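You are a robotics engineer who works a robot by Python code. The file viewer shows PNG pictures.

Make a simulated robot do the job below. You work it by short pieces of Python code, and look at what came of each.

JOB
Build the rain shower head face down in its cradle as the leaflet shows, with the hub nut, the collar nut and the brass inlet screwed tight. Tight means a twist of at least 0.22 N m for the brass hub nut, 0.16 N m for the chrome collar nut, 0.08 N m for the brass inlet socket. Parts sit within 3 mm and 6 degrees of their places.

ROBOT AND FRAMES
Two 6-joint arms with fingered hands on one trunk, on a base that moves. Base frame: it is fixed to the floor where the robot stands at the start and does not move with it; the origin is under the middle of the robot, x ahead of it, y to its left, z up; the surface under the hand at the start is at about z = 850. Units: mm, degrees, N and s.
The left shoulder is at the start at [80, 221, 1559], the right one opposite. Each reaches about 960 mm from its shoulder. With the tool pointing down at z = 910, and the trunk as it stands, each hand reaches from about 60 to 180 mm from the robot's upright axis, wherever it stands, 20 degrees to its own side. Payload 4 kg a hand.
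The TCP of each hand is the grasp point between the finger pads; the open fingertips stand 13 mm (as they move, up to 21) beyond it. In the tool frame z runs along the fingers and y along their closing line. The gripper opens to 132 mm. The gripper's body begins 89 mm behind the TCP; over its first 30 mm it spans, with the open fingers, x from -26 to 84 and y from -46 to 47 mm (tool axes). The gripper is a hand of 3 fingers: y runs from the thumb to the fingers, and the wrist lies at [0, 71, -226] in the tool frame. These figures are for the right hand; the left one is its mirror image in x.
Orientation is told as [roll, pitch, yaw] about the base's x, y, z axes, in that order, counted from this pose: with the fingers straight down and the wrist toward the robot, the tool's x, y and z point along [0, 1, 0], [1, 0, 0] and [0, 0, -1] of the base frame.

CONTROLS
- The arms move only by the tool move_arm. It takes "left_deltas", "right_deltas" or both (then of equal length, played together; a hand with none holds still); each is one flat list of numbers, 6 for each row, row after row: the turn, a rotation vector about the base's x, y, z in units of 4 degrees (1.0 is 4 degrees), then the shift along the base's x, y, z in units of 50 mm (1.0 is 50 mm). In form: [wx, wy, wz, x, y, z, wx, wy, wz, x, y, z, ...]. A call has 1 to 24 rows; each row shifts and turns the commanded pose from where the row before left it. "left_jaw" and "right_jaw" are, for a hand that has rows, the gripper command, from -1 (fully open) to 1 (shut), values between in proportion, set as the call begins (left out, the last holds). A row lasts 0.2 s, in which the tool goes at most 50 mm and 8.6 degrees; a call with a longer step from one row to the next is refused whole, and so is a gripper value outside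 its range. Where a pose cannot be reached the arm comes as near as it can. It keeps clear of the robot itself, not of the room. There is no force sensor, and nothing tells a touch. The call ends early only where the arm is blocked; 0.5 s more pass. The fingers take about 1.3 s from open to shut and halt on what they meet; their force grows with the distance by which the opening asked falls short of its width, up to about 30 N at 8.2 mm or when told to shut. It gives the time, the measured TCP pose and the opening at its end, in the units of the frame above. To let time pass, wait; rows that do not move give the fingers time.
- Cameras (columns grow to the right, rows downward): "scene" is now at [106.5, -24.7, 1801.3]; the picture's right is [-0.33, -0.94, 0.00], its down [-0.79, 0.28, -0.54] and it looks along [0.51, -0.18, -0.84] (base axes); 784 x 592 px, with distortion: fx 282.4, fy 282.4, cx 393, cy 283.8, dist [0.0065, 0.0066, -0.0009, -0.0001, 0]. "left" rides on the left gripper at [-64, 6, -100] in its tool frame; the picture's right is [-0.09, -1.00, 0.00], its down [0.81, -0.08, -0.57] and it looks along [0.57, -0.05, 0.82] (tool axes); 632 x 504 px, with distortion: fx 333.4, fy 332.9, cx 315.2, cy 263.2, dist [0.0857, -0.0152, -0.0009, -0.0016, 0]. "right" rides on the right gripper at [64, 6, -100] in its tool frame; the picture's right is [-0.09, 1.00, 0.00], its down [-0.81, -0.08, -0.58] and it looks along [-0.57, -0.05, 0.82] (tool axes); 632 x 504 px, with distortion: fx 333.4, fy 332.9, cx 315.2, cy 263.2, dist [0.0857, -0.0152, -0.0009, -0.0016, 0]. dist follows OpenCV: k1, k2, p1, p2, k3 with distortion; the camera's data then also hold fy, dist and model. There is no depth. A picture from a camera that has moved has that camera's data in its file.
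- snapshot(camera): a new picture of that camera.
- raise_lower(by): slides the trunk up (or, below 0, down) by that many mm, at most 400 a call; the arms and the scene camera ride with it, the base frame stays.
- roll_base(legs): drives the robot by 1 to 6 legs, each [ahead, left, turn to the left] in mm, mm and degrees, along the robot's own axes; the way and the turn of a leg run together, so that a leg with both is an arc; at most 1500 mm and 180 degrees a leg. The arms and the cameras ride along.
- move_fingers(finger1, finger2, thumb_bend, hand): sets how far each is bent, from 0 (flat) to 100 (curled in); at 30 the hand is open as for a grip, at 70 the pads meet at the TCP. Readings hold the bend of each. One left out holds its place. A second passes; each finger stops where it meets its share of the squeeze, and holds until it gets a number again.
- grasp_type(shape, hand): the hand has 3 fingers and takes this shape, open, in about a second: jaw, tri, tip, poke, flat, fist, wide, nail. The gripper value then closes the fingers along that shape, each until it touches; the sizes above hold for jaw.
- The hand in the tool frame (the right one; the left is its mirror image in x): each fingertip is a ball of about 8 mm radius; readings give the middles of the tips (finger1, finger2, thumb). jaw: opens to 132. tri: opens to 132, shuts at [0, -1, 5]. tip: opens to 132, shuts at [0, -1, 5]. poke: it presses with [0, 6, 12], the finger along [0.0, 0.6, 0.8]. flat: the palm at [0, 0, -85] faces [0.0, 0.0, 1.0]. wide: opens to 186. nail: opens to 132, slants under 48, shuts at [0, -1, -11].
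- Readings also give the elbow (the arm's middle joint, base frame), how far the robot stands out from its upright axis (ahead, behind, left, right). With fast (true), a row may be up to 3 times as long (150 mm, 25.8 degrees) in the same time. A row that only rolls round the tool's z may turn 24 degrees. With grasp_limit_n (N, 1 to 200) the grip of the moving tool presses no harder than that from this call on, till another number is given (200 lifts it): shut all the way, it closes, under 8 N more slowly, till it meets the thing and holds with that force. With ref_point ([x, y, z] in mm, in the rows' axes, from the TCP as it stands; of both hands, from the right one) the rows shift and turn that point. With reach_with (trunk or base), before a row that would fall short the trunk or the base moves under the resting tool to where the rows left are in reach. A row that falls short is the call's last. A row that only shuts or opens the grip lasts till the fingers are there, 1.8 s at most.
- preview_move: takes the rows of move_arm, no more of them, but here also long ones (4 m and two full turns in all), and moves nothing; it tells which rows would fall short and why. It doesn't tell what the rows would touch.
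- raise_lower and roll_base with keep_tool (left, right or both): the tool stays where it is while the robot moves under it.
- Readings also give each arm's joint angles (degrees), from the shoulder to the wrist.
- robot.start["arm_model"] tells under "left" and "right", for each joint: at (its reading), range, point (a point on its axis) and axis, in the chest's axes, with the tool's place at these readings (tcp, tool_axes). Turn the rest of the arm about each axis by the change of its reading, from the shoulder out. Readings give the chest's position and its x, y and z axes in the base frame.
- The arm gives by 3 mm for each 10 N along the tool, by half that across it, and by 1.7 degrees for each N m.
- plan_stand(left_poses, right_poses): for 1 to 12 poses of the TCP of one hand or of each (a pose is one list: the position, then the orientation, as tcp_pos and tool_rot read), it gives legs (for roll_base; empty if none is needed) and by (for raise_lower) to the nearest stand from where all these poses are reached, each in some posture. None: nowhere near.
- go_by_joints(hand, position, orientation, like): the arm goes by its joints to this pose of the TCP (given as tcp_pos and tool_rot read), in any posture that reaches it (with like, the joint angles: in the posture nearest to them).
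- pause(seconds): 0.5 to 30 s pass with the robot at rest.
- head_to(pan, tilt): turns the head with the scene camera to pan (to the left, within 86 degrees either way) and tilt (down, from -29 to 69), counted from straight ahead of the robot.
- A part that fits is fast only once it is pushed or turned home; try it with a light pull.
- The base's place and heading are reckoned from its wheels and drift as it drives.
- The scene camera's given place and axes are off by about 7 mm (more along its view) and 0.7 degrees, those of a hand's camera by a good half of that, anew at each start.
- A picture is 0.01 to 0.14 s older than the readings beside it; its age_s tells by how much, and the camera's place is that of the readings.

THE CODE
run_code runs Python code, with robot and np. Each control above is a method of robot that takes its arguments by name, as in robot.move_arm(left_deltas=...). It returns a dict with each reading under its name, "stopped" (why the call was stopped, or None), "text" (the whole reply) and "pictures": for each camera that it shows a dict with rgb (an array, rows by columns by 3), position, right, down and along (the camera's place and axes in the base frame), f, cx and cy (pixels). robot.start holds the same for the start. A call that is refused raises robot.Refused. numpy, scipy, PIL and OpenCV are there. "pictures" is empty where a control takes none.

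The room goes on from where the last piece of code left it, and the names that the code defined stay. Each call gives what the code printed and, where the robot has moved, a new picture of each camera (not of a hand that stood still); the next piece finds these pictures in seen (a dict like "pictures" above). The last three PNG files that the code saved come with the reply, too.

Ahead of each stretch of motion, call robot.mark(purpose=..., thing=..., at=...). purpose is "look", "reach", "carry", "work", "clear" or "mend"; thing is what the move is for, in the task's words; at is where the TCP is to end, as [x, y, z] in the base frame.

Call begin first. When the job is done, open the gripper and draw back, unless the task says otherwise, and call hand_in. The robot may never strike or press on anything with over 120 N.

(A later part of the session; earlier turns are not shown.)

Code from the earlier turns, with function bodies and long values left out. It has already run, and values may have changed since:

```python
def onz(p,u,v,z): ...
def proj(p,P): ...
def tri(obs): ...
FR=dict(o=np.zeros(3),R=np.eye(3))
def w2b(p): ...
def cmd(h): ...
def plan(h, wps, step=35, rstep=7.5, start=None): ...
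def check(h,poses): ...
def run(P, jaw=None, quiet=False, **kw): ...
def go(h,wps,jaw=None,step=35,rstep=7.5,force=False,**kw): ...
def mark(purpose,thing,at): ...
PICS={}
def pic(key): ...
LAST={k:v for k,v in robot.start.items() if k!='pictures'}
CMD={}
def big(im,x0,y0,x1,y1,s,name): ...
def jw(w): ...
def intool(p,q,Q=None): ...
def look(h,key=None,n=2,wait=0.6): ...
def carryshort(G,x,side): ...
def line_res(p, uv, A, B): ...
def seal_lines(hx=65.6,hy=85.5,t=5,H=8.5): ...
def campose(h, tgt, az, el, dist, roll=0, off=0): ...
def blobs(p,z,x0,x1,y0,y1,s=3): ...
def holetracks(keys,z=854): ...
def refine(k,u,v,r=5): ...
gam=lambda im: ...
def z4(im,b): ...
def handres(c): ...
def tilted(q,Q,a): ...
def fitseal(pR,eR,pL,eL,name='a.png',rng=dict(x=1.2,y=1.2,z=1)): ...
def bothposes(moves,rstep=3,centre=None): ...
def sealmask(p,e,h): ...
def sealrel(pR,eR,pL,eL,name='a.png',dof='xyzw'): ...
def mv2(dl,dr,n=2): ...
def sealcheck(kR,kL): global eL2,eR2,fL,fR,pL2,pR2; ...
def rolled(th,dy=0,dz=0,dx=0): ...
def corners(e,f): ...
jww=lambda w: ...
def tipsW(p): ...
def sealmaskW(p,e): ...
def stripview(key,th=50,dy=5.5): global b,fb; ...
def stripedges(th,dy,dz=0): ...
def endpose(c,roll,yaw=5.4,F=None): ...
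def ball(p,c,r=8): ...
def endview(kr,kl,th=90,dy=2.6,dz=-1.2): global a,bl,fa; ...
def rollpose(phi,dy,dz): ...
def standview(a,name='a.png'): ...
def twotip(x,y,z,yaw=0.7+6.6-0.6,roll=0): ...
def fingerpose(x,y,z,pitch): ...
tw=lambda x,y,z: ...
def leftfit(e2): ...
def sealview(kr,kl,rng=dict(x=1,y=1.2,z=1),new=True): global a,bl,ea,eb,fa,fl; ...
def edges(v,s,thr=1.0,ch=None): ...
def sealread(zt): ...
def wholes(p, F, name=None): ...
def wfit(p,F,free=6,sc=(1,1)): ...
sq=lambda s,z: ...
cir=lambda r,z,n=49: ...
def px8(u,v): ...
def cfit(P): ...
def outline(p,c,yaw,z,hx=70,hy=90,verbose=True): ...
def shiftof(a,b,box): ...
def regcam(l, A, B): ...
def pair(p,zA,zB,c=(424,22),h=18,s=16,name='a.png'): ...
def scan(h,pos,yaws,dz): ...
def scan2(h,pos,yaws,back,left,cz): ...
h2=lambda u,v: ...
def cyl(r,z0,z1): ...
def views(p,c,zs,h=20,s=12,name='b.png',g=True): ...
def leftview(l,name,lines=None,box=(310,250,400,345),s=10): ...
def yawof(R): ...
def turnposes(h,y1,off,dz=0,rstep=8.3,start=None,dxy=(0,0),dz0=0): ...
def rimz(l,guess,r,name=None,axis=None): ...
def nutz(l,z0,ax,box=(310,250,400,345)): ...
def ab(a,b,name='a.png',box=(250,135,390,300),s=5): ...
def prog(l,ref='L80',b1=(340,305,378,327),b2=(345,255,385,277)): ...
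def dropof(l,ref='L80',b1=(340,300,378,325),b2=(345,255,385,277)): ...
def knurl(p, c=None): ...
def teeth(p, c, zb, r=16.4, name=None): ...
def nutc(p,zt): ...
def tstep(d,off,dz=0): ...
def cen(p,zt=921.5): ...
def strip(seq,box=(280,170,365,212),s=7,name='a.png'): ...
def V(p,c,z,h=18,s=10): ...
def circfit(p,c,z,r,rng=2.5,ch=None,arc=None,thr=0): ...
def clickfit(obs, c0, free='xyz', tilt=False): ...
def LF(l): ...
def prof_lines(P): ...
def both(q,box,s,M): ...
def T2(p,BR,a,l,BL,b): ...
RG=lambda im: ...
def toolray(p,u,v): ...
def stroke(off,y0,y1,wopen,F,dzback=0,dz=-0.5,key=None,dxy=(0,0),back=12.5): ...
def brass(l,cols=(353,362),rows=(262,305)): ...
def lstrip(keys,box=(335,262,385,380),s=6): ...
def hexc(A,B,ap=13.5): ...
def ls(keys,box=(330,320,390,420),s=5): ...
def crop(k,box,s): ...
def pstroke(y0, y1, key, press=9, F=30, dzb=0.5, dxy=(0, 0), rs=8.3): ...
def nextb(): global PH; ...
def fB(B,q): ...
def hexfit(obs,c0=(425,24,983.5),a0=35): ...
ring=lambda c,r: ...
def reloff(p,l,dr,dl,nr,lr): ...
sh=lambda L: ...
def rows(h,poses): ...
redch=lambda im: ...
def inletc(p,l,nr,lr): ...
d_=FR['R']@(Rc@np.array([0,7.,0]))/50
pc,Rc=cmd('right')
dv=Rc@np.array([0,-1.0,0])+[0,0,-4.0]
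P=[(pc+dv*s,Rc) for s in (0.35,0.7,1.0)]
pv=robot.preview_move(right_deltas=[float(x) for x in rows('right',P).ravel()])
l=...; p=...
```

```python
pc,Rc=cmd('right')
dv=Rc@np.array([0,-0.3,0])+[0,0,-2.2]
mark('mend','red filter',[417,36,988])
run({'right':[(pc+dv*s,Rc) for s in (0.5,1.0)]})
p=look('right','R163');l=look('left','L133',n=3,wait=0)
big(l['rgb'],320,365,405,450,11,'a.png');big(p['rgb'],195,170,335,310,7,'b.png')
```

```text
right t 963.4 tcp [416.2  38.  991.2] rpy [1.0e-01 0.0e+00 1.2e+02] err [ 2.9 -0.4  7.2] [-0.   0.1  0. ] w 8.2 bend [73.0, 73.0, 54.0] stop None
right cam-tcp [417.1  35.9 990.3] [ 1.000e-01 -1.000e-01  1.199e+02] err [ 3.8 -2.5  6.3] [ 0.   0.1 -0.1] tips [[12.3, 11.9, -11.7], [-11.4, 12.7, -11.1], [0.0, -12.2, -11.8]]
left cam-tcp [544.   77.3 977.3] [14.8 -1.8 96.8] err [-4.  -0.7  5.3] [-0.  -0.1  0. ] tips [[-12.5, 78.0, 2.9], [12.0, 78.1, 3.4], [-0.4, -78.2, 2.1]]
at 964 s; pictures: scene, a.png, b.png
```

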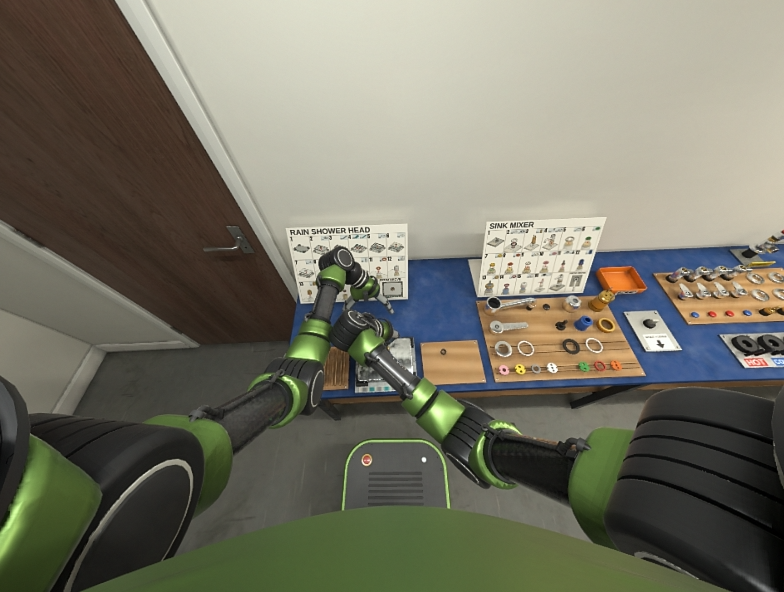

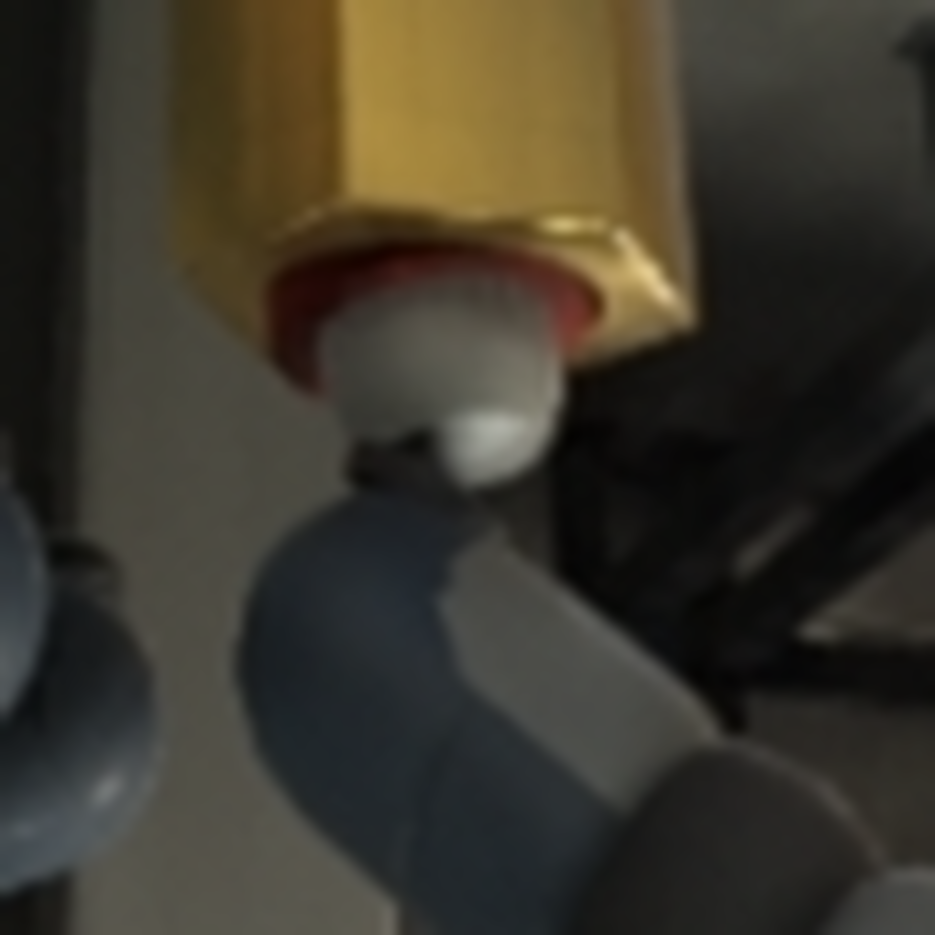

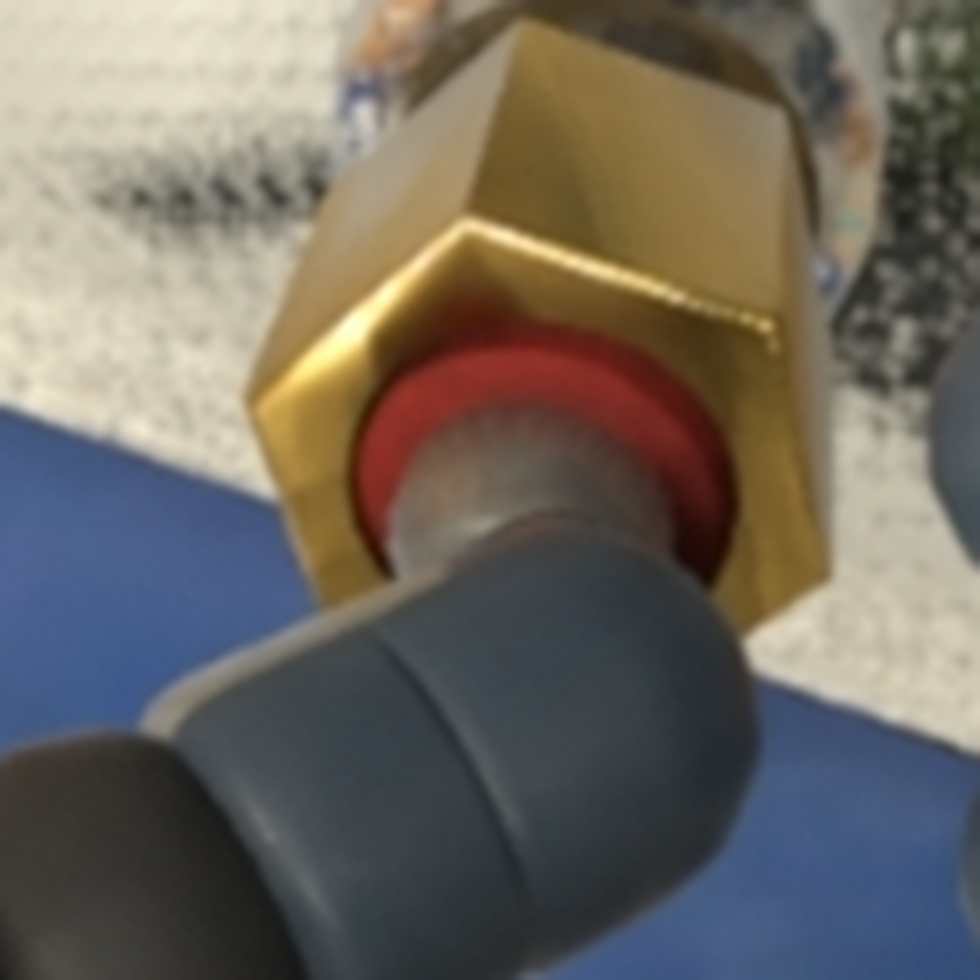

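```python
print(LAST['text'][:200]);print(LAST['text'][-500:])
def wd(v): return [0.,0.,0.]+[float(x) for x in FR['R']@np.array(v,float)/50]
for v in ([0,0,-1.1],[0.15,-0.26,-2.2],[0.5,-0.87,-2.2]):
    print(v,robot.preview_move(right_deltas=wd(v))['text'].split('\n')[0][:260])
for v in ([0,12,0],[0,10,8],[8,10,0]):
    print('left',v,robot.preview_move(left_deltas=wd(v)+wd([0,0,0]),right_deltas=wd([0,0,0])+wd([0,0,-3]))['text'][:260])
```

```text
time: 964.0
left_tcp_pos: [840.2, -116.5, 978.7]
left_tool_rot: [14.8, -1.9, 50.3]
left_gripper_width: 141.1
left_shape: wide
left_bend: [27.0, 27.0, 31.0]
left_fingertips: [[-12.5, 78.0, 2.9], [12.0,
ight_bend: [73.0, 73.0, 54.0]
right_fingertips: [[12.3, 11.9, -11.7], [-11.4, 12.7, -11.1], [0.0, -12.2, -11.8]]
right_joint angles: [-47.9, 9.0, 0.0, 88.0, -39.8, -105.9, -81.7]
right_elbow: [396.3, 17.2, 1212.7]
trunk travel left (down, up): [-831.0, 9.0]
robot x, y, heading: [408.2, 225.3, -47.6]
stands out: [658.0, 290.0, 301.0, 321.0]
chest position: [413.4, 222.1, 1579.3]
chest axes: [[0.6708, -0.7416, -0.0023], [0.7416, 0.6708, -0.0005], [0.0019, -0.0014, 1.0]]
head pan, tilt: [0.1, 57.0]
[0, 0, -1.1] every row is in reach
[0.15, -0.26, -2.2] every row is in reach
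[0.5, -0.87, -2.2] every row is in reach
left [0, 12, 0] every row is in reach
left fingertips at the last pose, as now bent (base frame): [[906.0, -55.0, 975.0], [888.0, -41.0, 981.0], [797.0, -169.0, 974.0]]
right fingertips at the last pose, as now bent (base frame): [[715.0, -36.0, 999.0], [738.0, -43.0, 999.0],
left [0, 10, 8] every row is in reach
left fingertips at the last pose, as now bent (base frame): [[905.0, -57.0, 983.0], [887.0, -42.0, 989.0], [796.0, -170.0, 982.0]]
right fingertips at the last pose, as now bent (base frame): [[715.0, -36.0, 999.0], [738.0, -43.0, 999.0],
left [8, 10, 0] every row is in reach
left fingertips at the last pose, as now bent (base frame): [[911.0, -62.0, 975.0], [893.0, -48.0, 981.0], [801.0, -176.0, 974.0]]
right fingertips at the last pose, as now bent (base frame): [[715.0, -36.0, 999.0], [738.0, -43.0, 999.0],
at 964 s; pictures: scene
```

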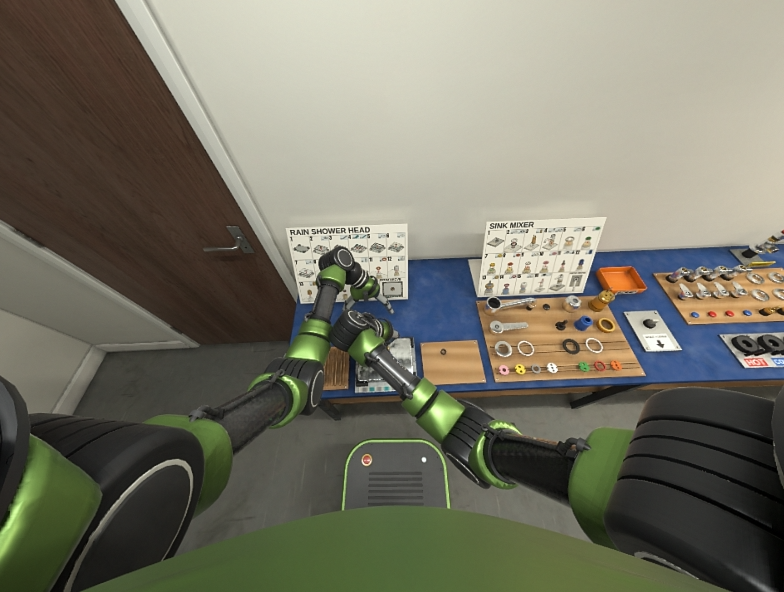

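```python
p=pic('R163')
CMD['right']=(w2b(p['tool'][0]-np.array([3.3,-1.8,1.5])),CMD['right'][1])
pl,Rl=cmd('left');ql=pl+[3,25,5]
mark('mend','red filter',ql.round().tolist())
go('left',[(ql,Rl,13,7.5)])
pc,Rc=cmd('right')
dv=Rc@np.array([0,-0.3,0])+[0,0,-2.2]
mark('mend','red filter',[417,36,988])
run({'right':[(pc+dv*s,Rc) for s in (0.5,1.0)]})
p=look('right','R164');l=look('left','L134',n=3,wait=0)
u=proj(l,np.array([425,23.5,988.]));x0,y0=int(u[0])-42,int(u[1])-42;print(u)
big(l['rgb'],x0,y0,x0+85,y0+85,11,'a.png');big(p['rgb'],195,170,335,310,7,'b.png')
```

```text
left t 964.9 tcp [548.1 103.  984.5] rpy [14.8 -1.7 96.6] err [-2.9  0.   7.5] [-0.1 -0.1 -0.2] w 141.1 bend [27.0, 27.0, 31.0] stop None
right t 965.5 tcp [418.   38.3 989.5] rpy [1.000e-01 0.000e+00 1.201e+02] err [4.1 0.9 2.9] [-0.1  0.1  0.1] w 8.2 bend [73.0, 73.0, 54.0] stop None
right cam-tcp [417.3  37.4 987.2] [ 1.0e-01 -1.0e-01  1.2e+02] err [ 3.4 -0.1  0.6] [-0.   0.1 -0. ] tips [[12.3, 11.9, -11.7], [-11.4, 12.7, -11.1], [0.0, -12.2, -11.8]]
left cam-tcp [547.5 102.9 984. ] [14.7 -1.8 96.8] err [-3.5 -0.1  7. ] [-0.  -0.2  0. ] tips [[-12.5, 78.0, 2.9], [12.0, 78.1, 3.4], [-0.4, -78.2, 2.1]]
[395.39407073 396.07191447]
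at 966 s; pictures: scene, left, a.png, b.png
```

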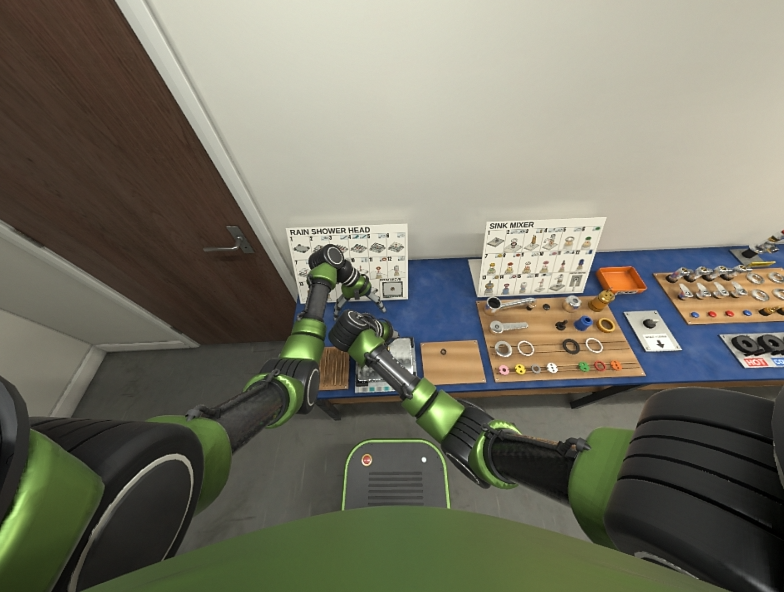

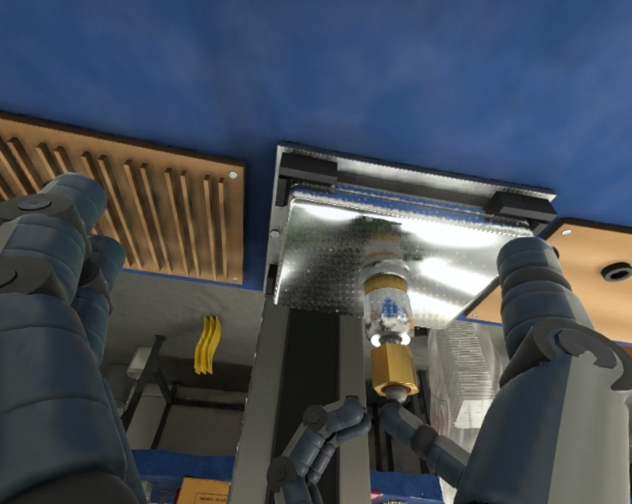

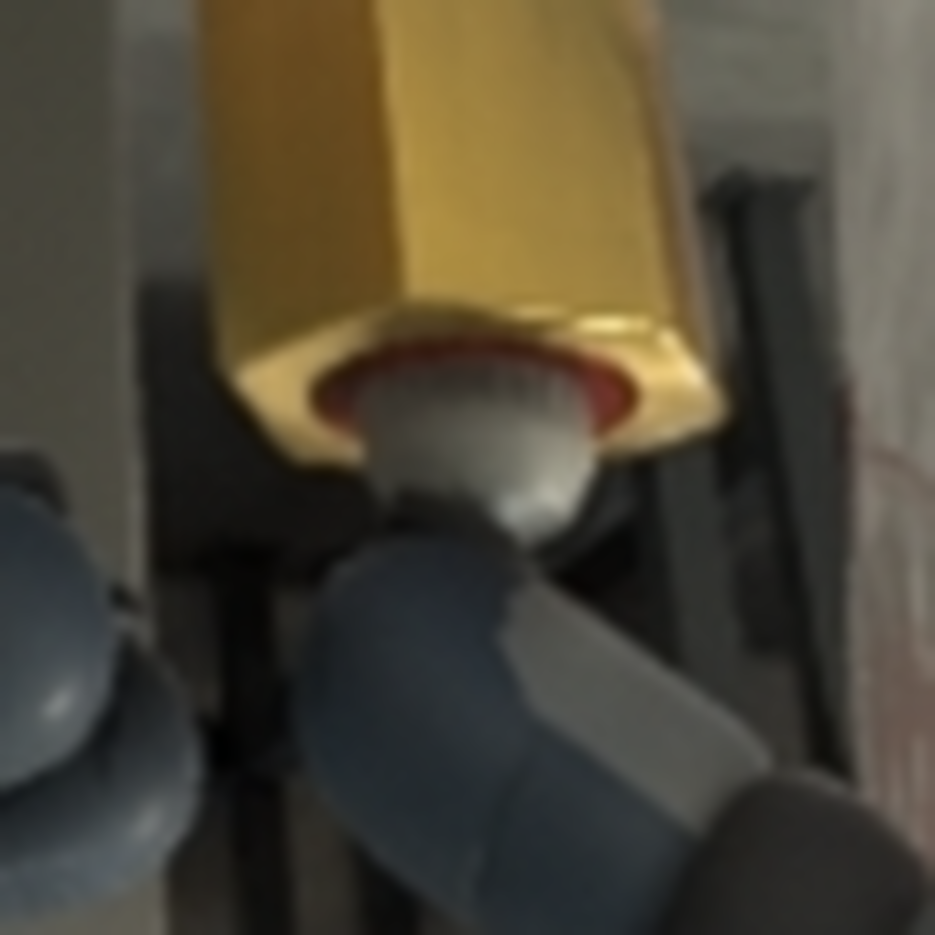

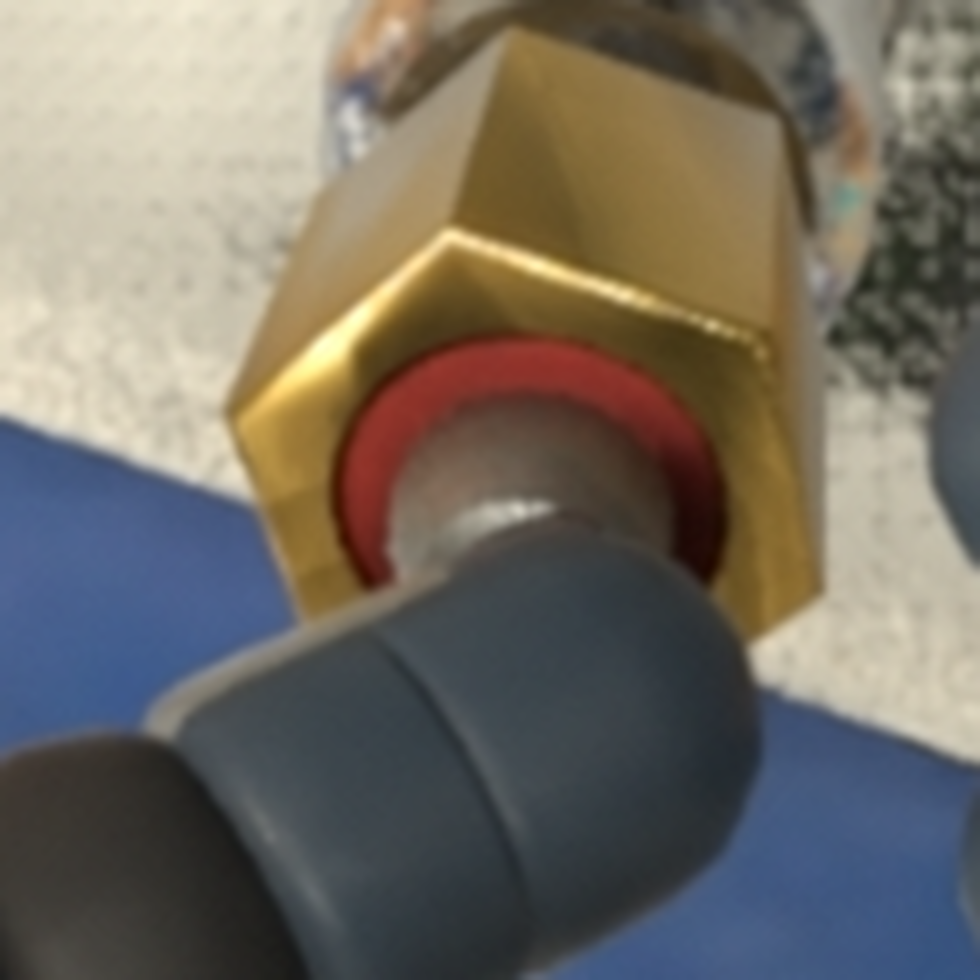

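```python
p,R=cmd('right'); print(p, R.round(3))
print(cmd('left'))
p1=p+np.array([2,0,10]); p2=p+np.array([2,-4,28])
try:
    print(check('right',plan('right',[(p1,R,8,7.5),(p2,R,12,7.5)])))
except Exception as e: print('chk',e)
```

```text
[413.93039138  37.44221176 986.58404303] [[-0.866 -0.5    0.   ]
 [-0.5    0.866  0.   ]
 [ 0.     0.    -1.   ]]
(array([551., 103., 977.]), array([[-9.58725962e-01, -1.17716746e-01, -2.58819045e-01],
       [-1.21869343e-01,  9.92546152e-01,  4.42050612e-18],
       [ 2.56889847e-01,  3.15421071e-02, -9.65925826e-01]]))
right rows 4 min margin 6 max joint step 2 end q [-47, 9, 91, -41, -108, -85] 
6
at 966 s; pictures: none, as the robot has not moved
```

```python
mark('clear','red filter',p2)
r=go('right',[(p1,R,6,7.5),(p2,R,10,7.5)])
print(r['stopped'] if isinstance(r,dict) else r)
kr=look('right',None,2,0.6); kl=look('left',None,2,0)
print(kr if isinstance(kr,str) else type(kr), kl if isinstance(kl,str) else type(kl))
print(list(PICS.keys())[-6:])
```

```text
right t 967.5 tcp [ 419.1   32.2 1015. ] rpy [1.000e-01 0.000e+00 1.201e+02] err [ 3.2 -1.2  0.4] [-0.1  0.1  0.1] w 7.1 bend [73.0, 73.0, 55.0] stop None
None
right cam-tcp [ 418.5   32.1 1014.8] [ 2.000e-01 -1.000e-01  1.199e+02] err [ 2.5 -1.3  0.2] [-0.   0.2 -0.1] tips [[12.3, 11.9, -11.7], [-11.4, 12.7, -11.1], [-0.1, -13.8, -10.8]]
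left cam-tcp [547.5 102.8 984. ] [14.7 -1.8 96.8] err [-3.5 -0.2  7. ] [-0.  -0.2  0. ] tips [[-12.5, 78.0, 2.9], [12.0, 78.1, 3.4], [-0.4, -78.2, 2.1]]
<class 'dict'> <class 'dict'>
['R162', 'L132', 'R163', 'L133', 'R164', 'L134']
at 968 s; pictures: scene, right
```

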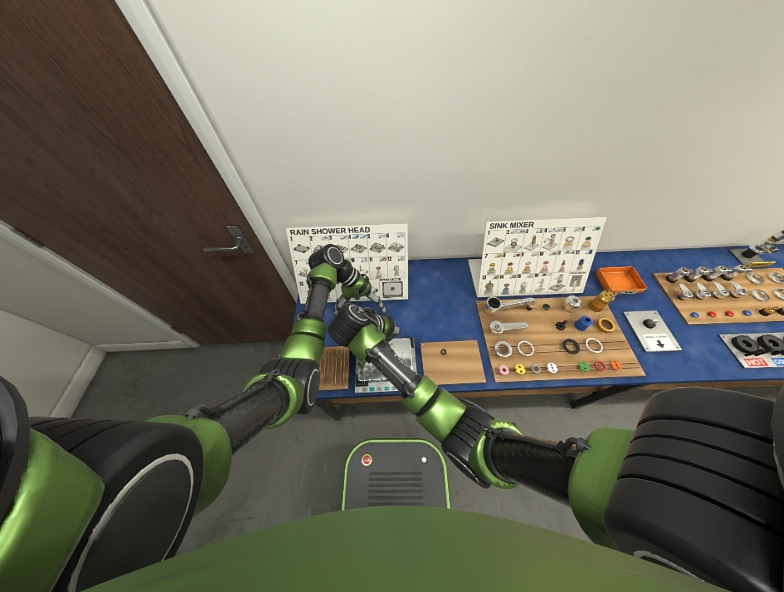

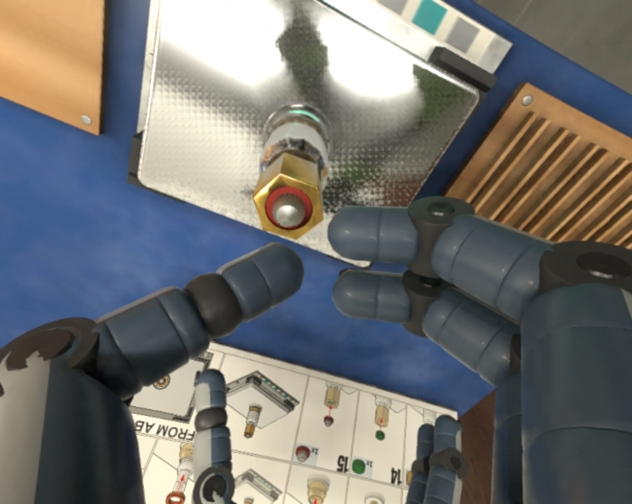

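```python
PICS['R165']=kr; PICS['L135']=kl
print(kr.keys())
from PIL import Image
def cr(im,box,s,name):
    x0,y0,x1,y1=box
    Image.fromarray(im[y0:y1,x0:x1]).resize(((x1-x0)*s,(y1-y0)*s),Image.LANCZOS).save(name)
cr(kr['rgb'],(240,90,350,250),6,'a.png')
cr(kl['rgb'],(335,350,455,504),6,'b.png')
cr(seen['scene']['rgb'],(300,300,520,410),5,'c.png')
```

```text
dict_keys(['position', 'right', 'down', 'along', 'f', 'cx', 'cy', 'fy', 'dist', 'model', 'age_s', 'rgb', 'cam', 'tips', 'read', 'cmd', 'tool'])
at 968 s; pictures: a.png, b.png, c.png
```

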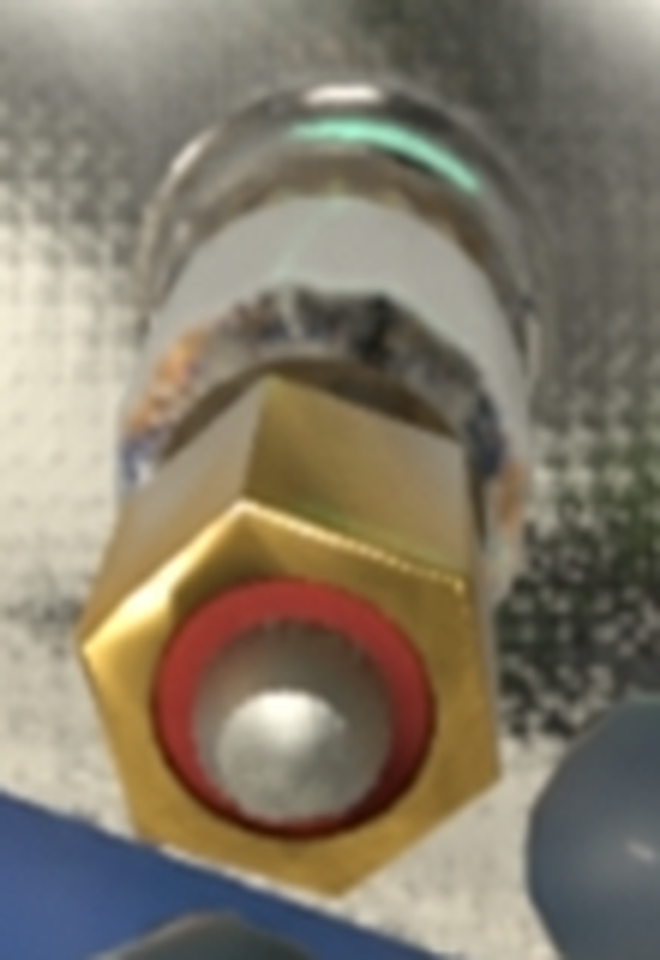

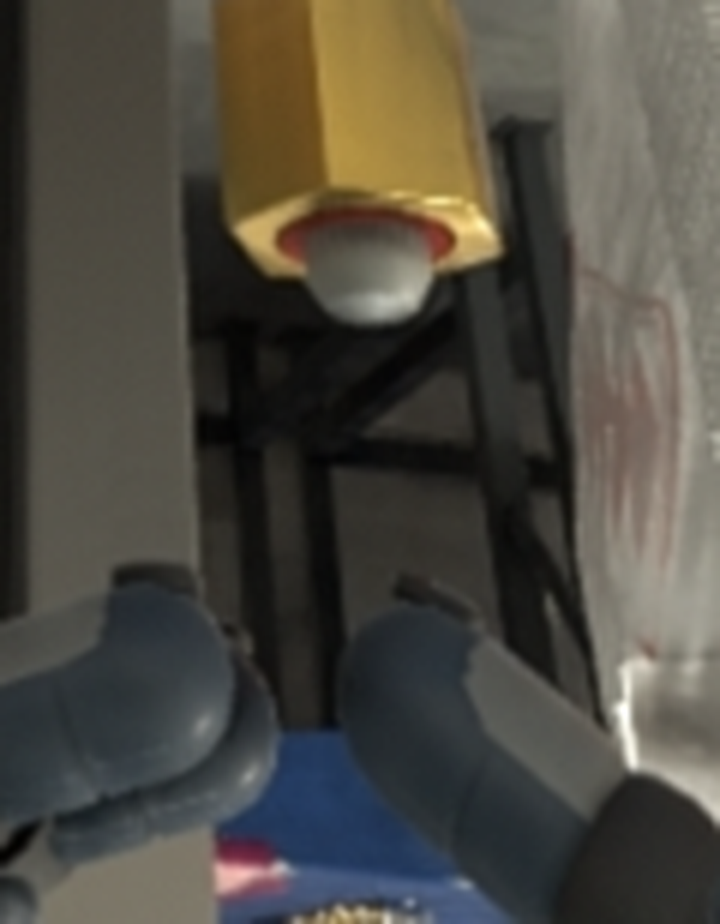

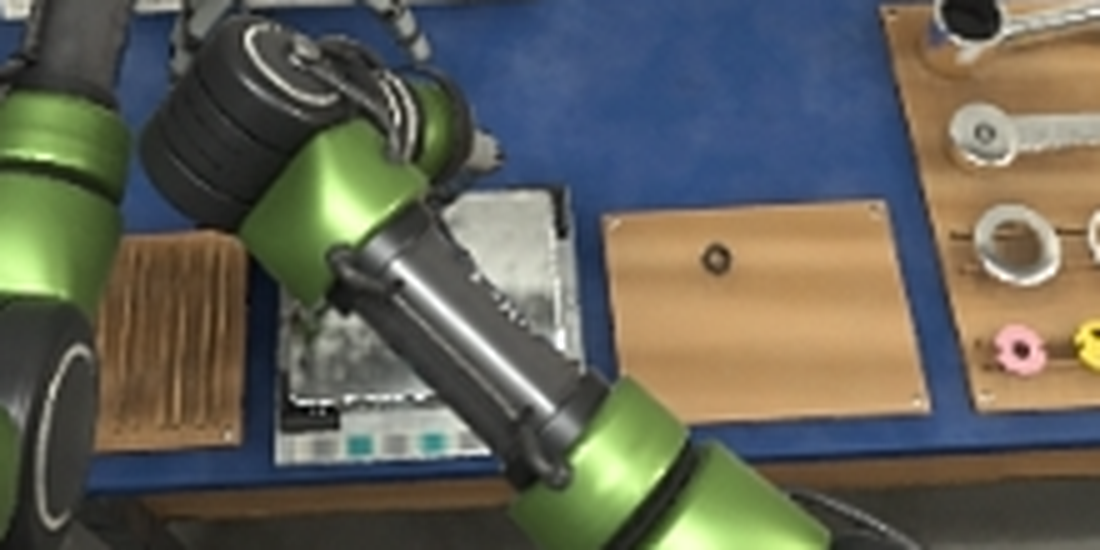

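```python
def tile(keys,name,w=3):
    ims=[Image.fromarray(PICS[k]['rgb']).resize((632,504)) for k in keys]
    H=(len(ims)+w-1)//w
    T=Image.new('RGB',(632*w,504*H))
    for i,im in enumerate(ims): T.paste(im,(632*(i%w),504*(i//w)))
    T.save(name)
tile(['R2','R85','R92','R96','R97','R105'],'a.png')
cr(PICS['S26']['rgb'],(280,215,520,410),5,'b.png')
tile(['R1','L1','L2','R0'],'c.png',2)
```

```text
at 968 s; pictures: a.png, b.png, c.png
```

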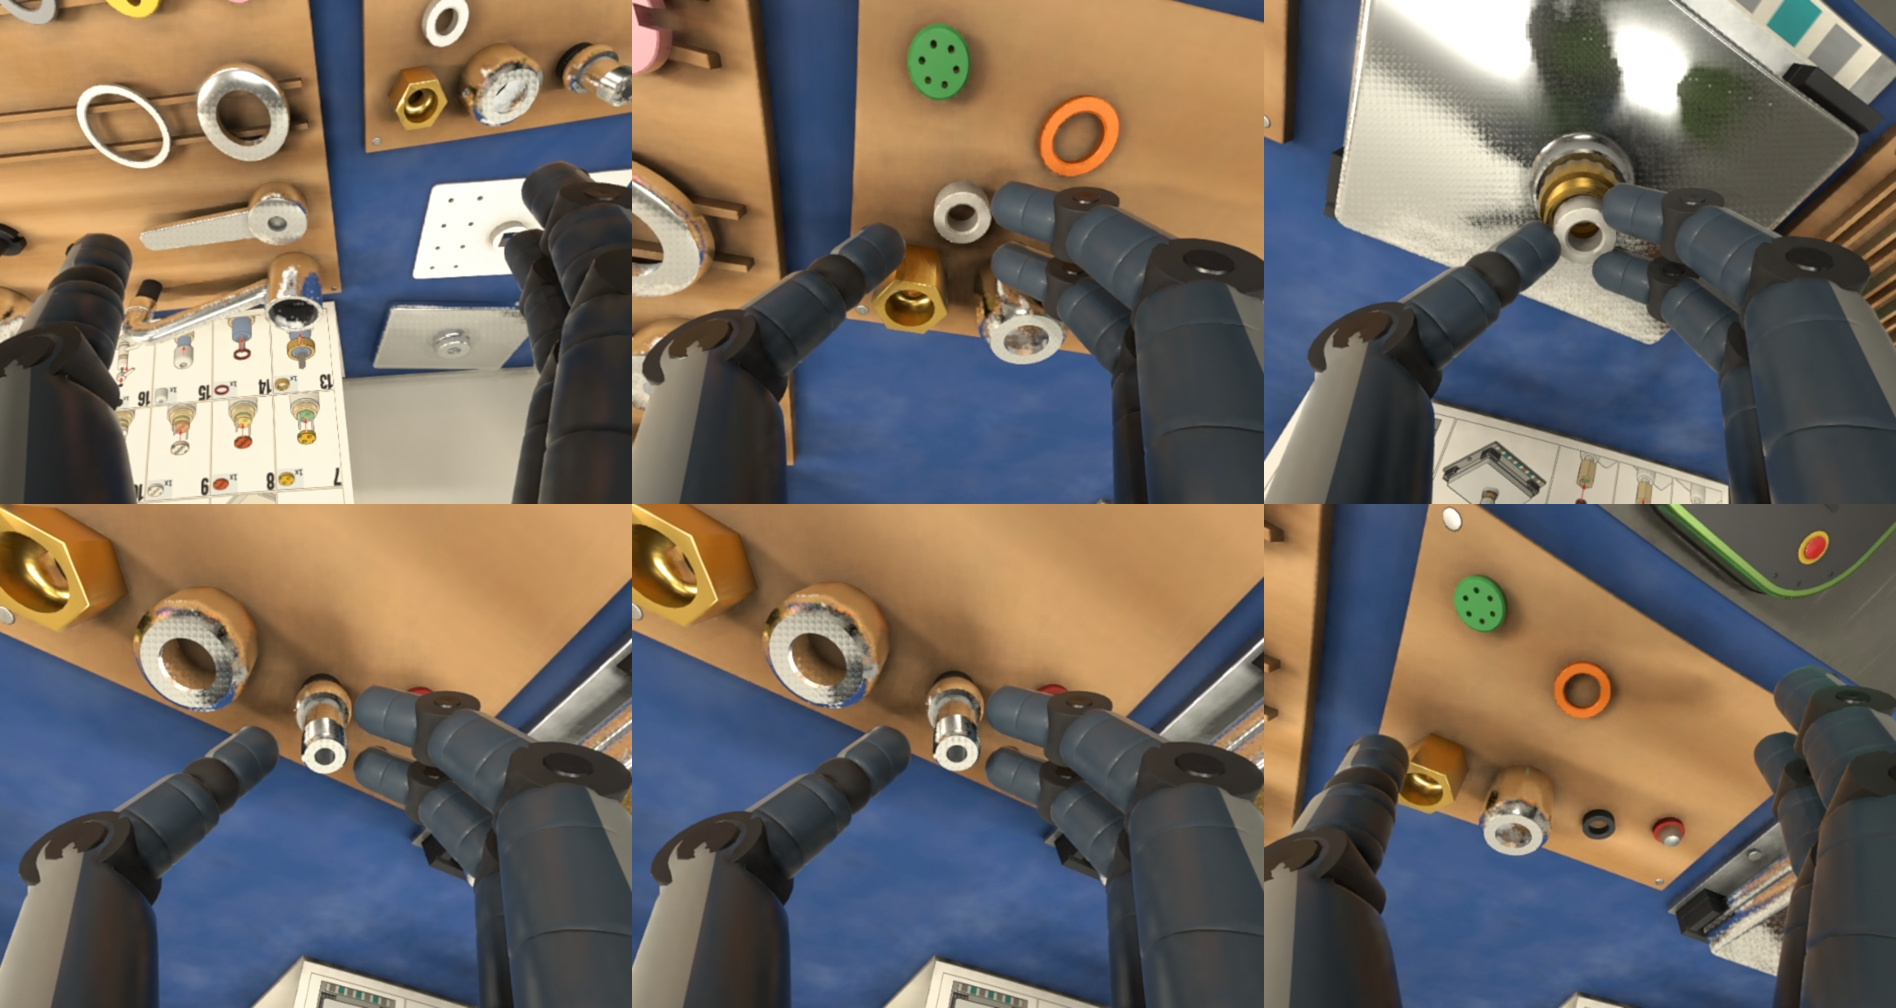

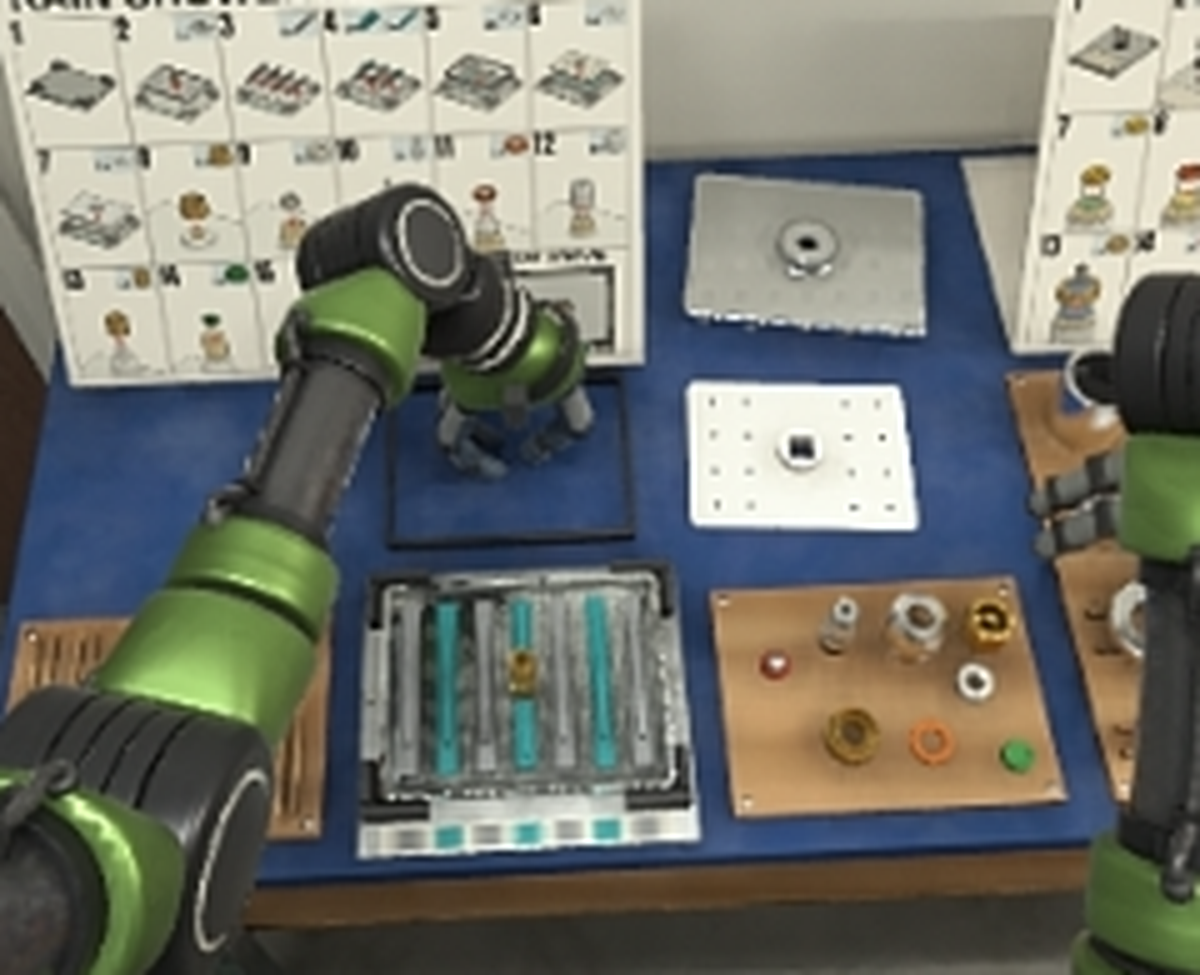

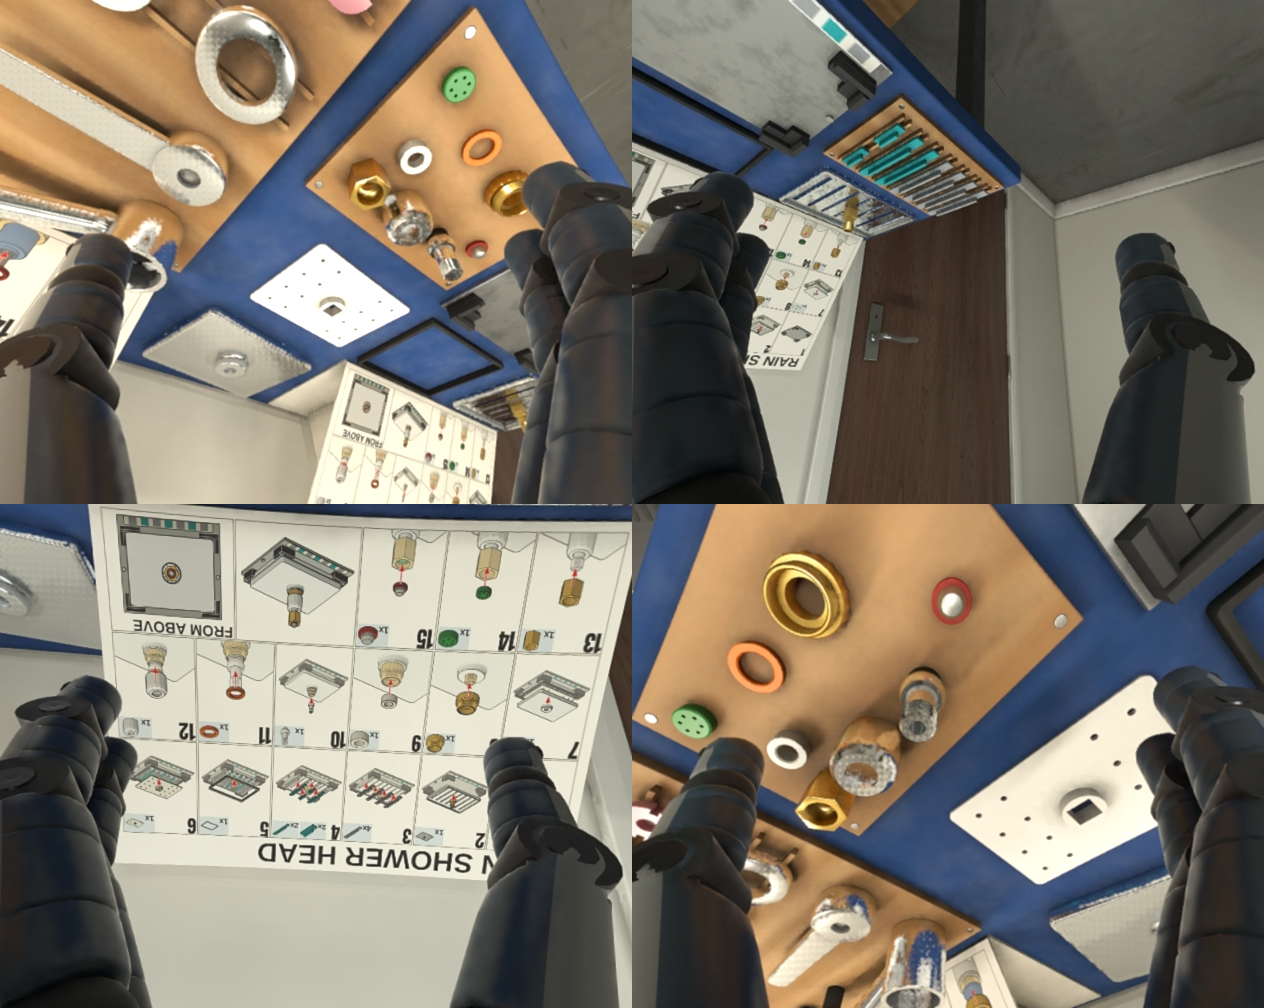

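```python
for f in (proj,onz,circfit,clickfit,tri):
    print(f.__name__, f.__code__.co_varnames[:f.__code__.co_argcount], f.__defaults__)
c=np.array([(243,503),(467,581),(500,775),(340,895),(135,838),(80,650)],float)/6+[240,90]-0.5+1/12
for z in (981,983.6,986):
    P=np.array([onz(kr,u,v,z) for u,v in c]) if onz.__code__.co_argcount==4 else np.array([onz(kr,uv,z) for uv in c])
    m=P.mean(0); print(z,m.round(1),np.linalg.norm(P-m,axis=1).round(1))
```

```text
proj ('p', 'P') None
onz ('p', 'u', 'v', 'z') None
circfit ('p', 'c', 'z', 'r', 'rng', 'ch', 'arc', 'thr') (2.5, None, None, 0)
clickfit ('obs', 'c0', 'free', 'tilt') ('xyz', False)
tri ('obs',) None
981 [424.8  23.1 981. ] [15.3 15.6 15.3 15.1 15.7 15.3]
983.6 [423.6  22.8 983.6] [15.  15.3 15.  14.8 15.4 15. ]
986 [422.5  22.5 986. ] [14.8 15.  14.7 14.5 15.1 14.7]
at 968 s; pictures: none, as the robot has not moved
```

```python
import cv2
def over(p,box,s,segs,name):
    x0,y0,x1,y1=box
    im=np.array(Image.fromarray(p['rgb'][y0:y1,x0:x1]).resize(((x1-x0)*s,(y1-y0)*s),Image.LANCZOS))
    for P,col in segs:
        for q in P:
            u,v=proj(p,np.array(q))[:2]
            cv2.circle(im,(int(round((u-x0+0.5)*s)),int(round((v-y0+0.5)*s))),1,col,-1)
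    Image.fromarray(im).save(name)
def ring(c,z,r,n=60): return [(c[0]+r*np.cos(t),c[1]+r*np.sin(t),z) for t in np.linspace(0,2*np.pi,n,endpoint=False)]
over(kl,(310,200,480,430),5,[],'a.png')
ax=[(425.5,23.7,z) for z in np.arange(880,995,2)]
over(kr,(235,85,355,255),6,[(ax,(255,0,255))],'b.png')
over(PICS['L134'],(310,200,480,430),5,[],'c.png')
```

```text
at 968 s; pictures: a.png, b.png, c.png
```

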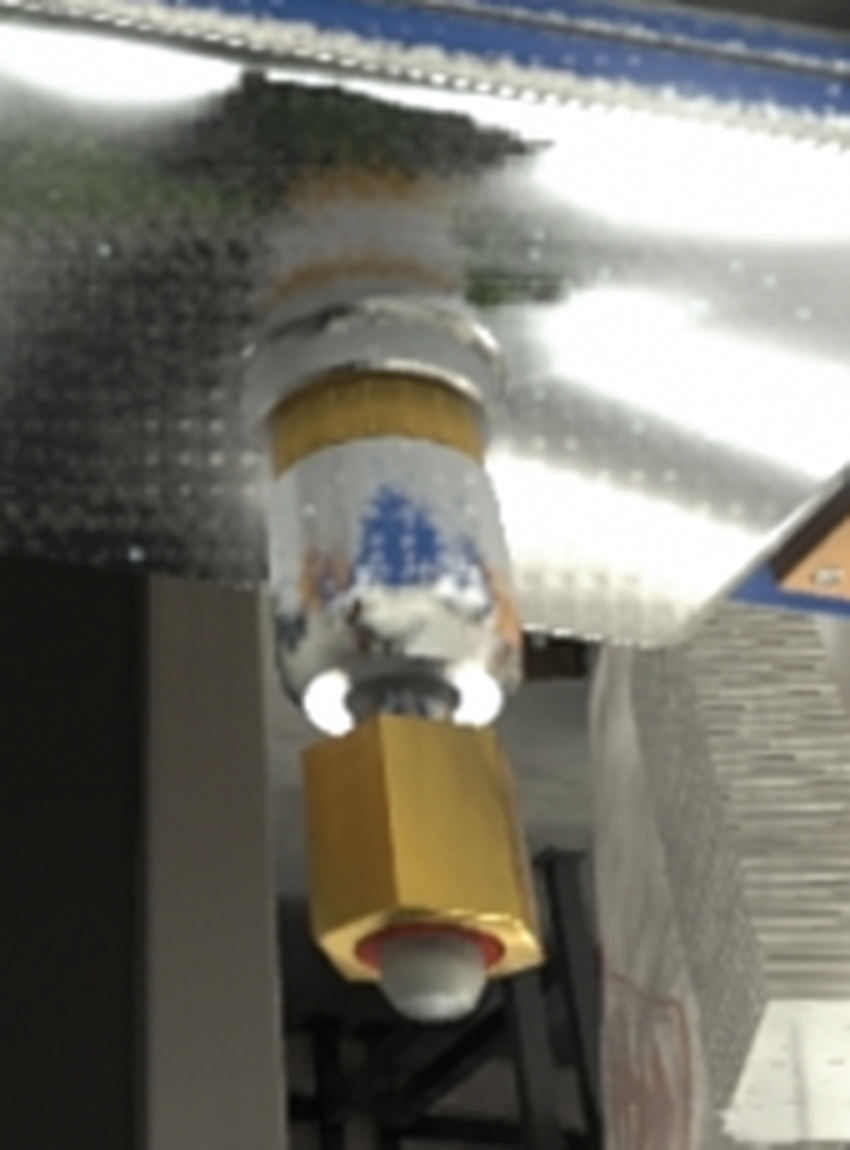

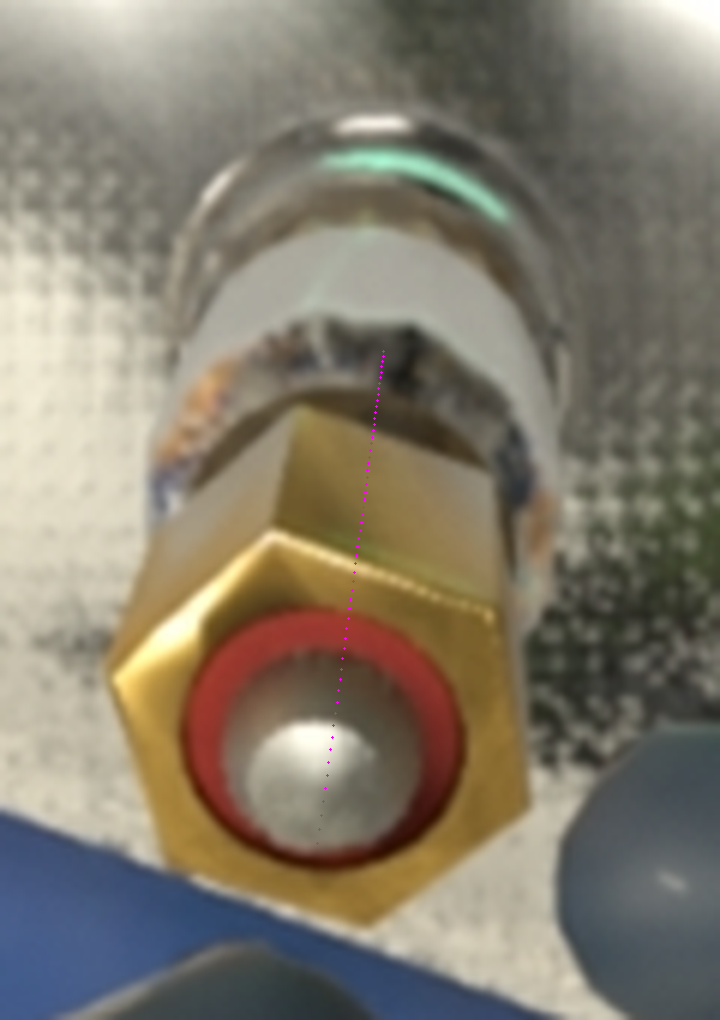

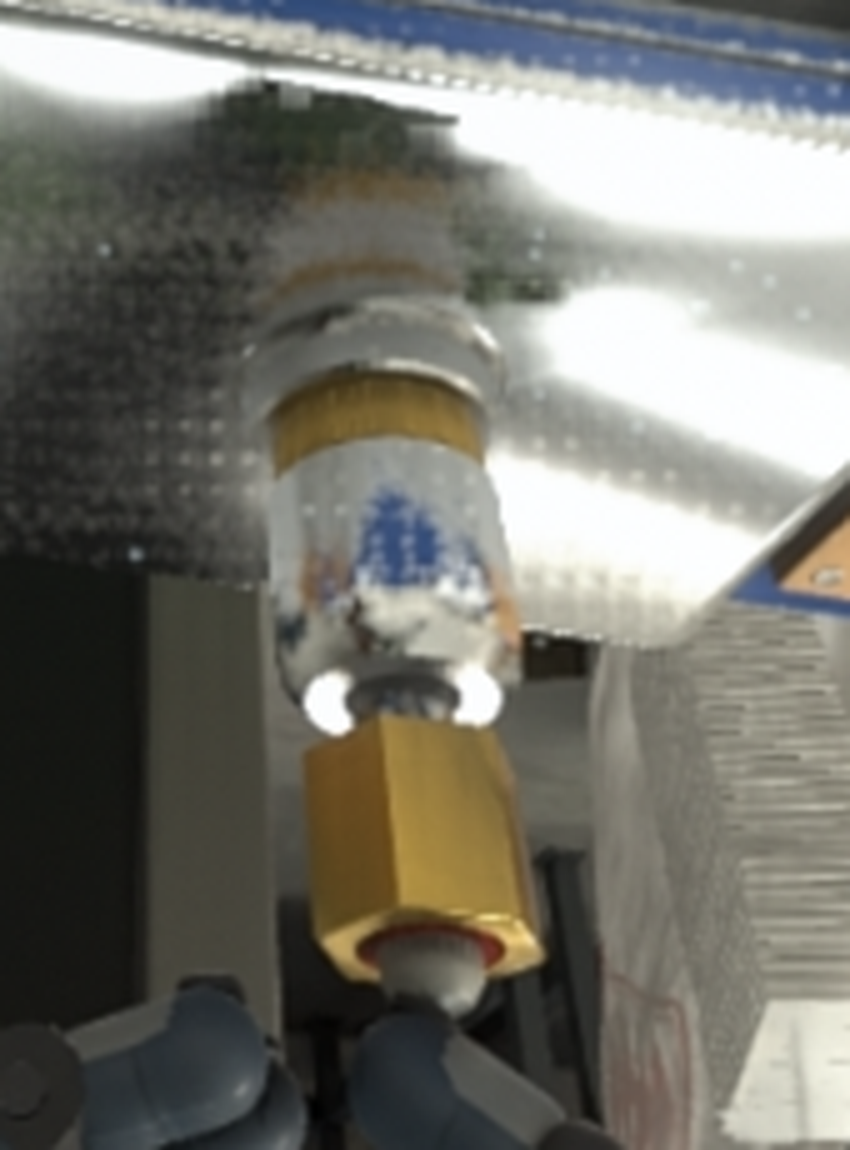

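```python
ims=[kl['rgb'].astype(float)]
for i in range(3):
    s=robot.snapshot(camera='left'); ims.append(s['pictures']['left']['rgb'].astype(float))
avg=np.mean(ims,0).astype(np.uint8)
cr(avg,(362,332,428,412),14,'a.png')
print(kl['position'],kl['along'])
```

```text
[ 635.79998362  115.5218388  1066.86931583] [-0.75570465 -0.1186263  -0.6440794 ]
at 968 s; pictures: a.png
```

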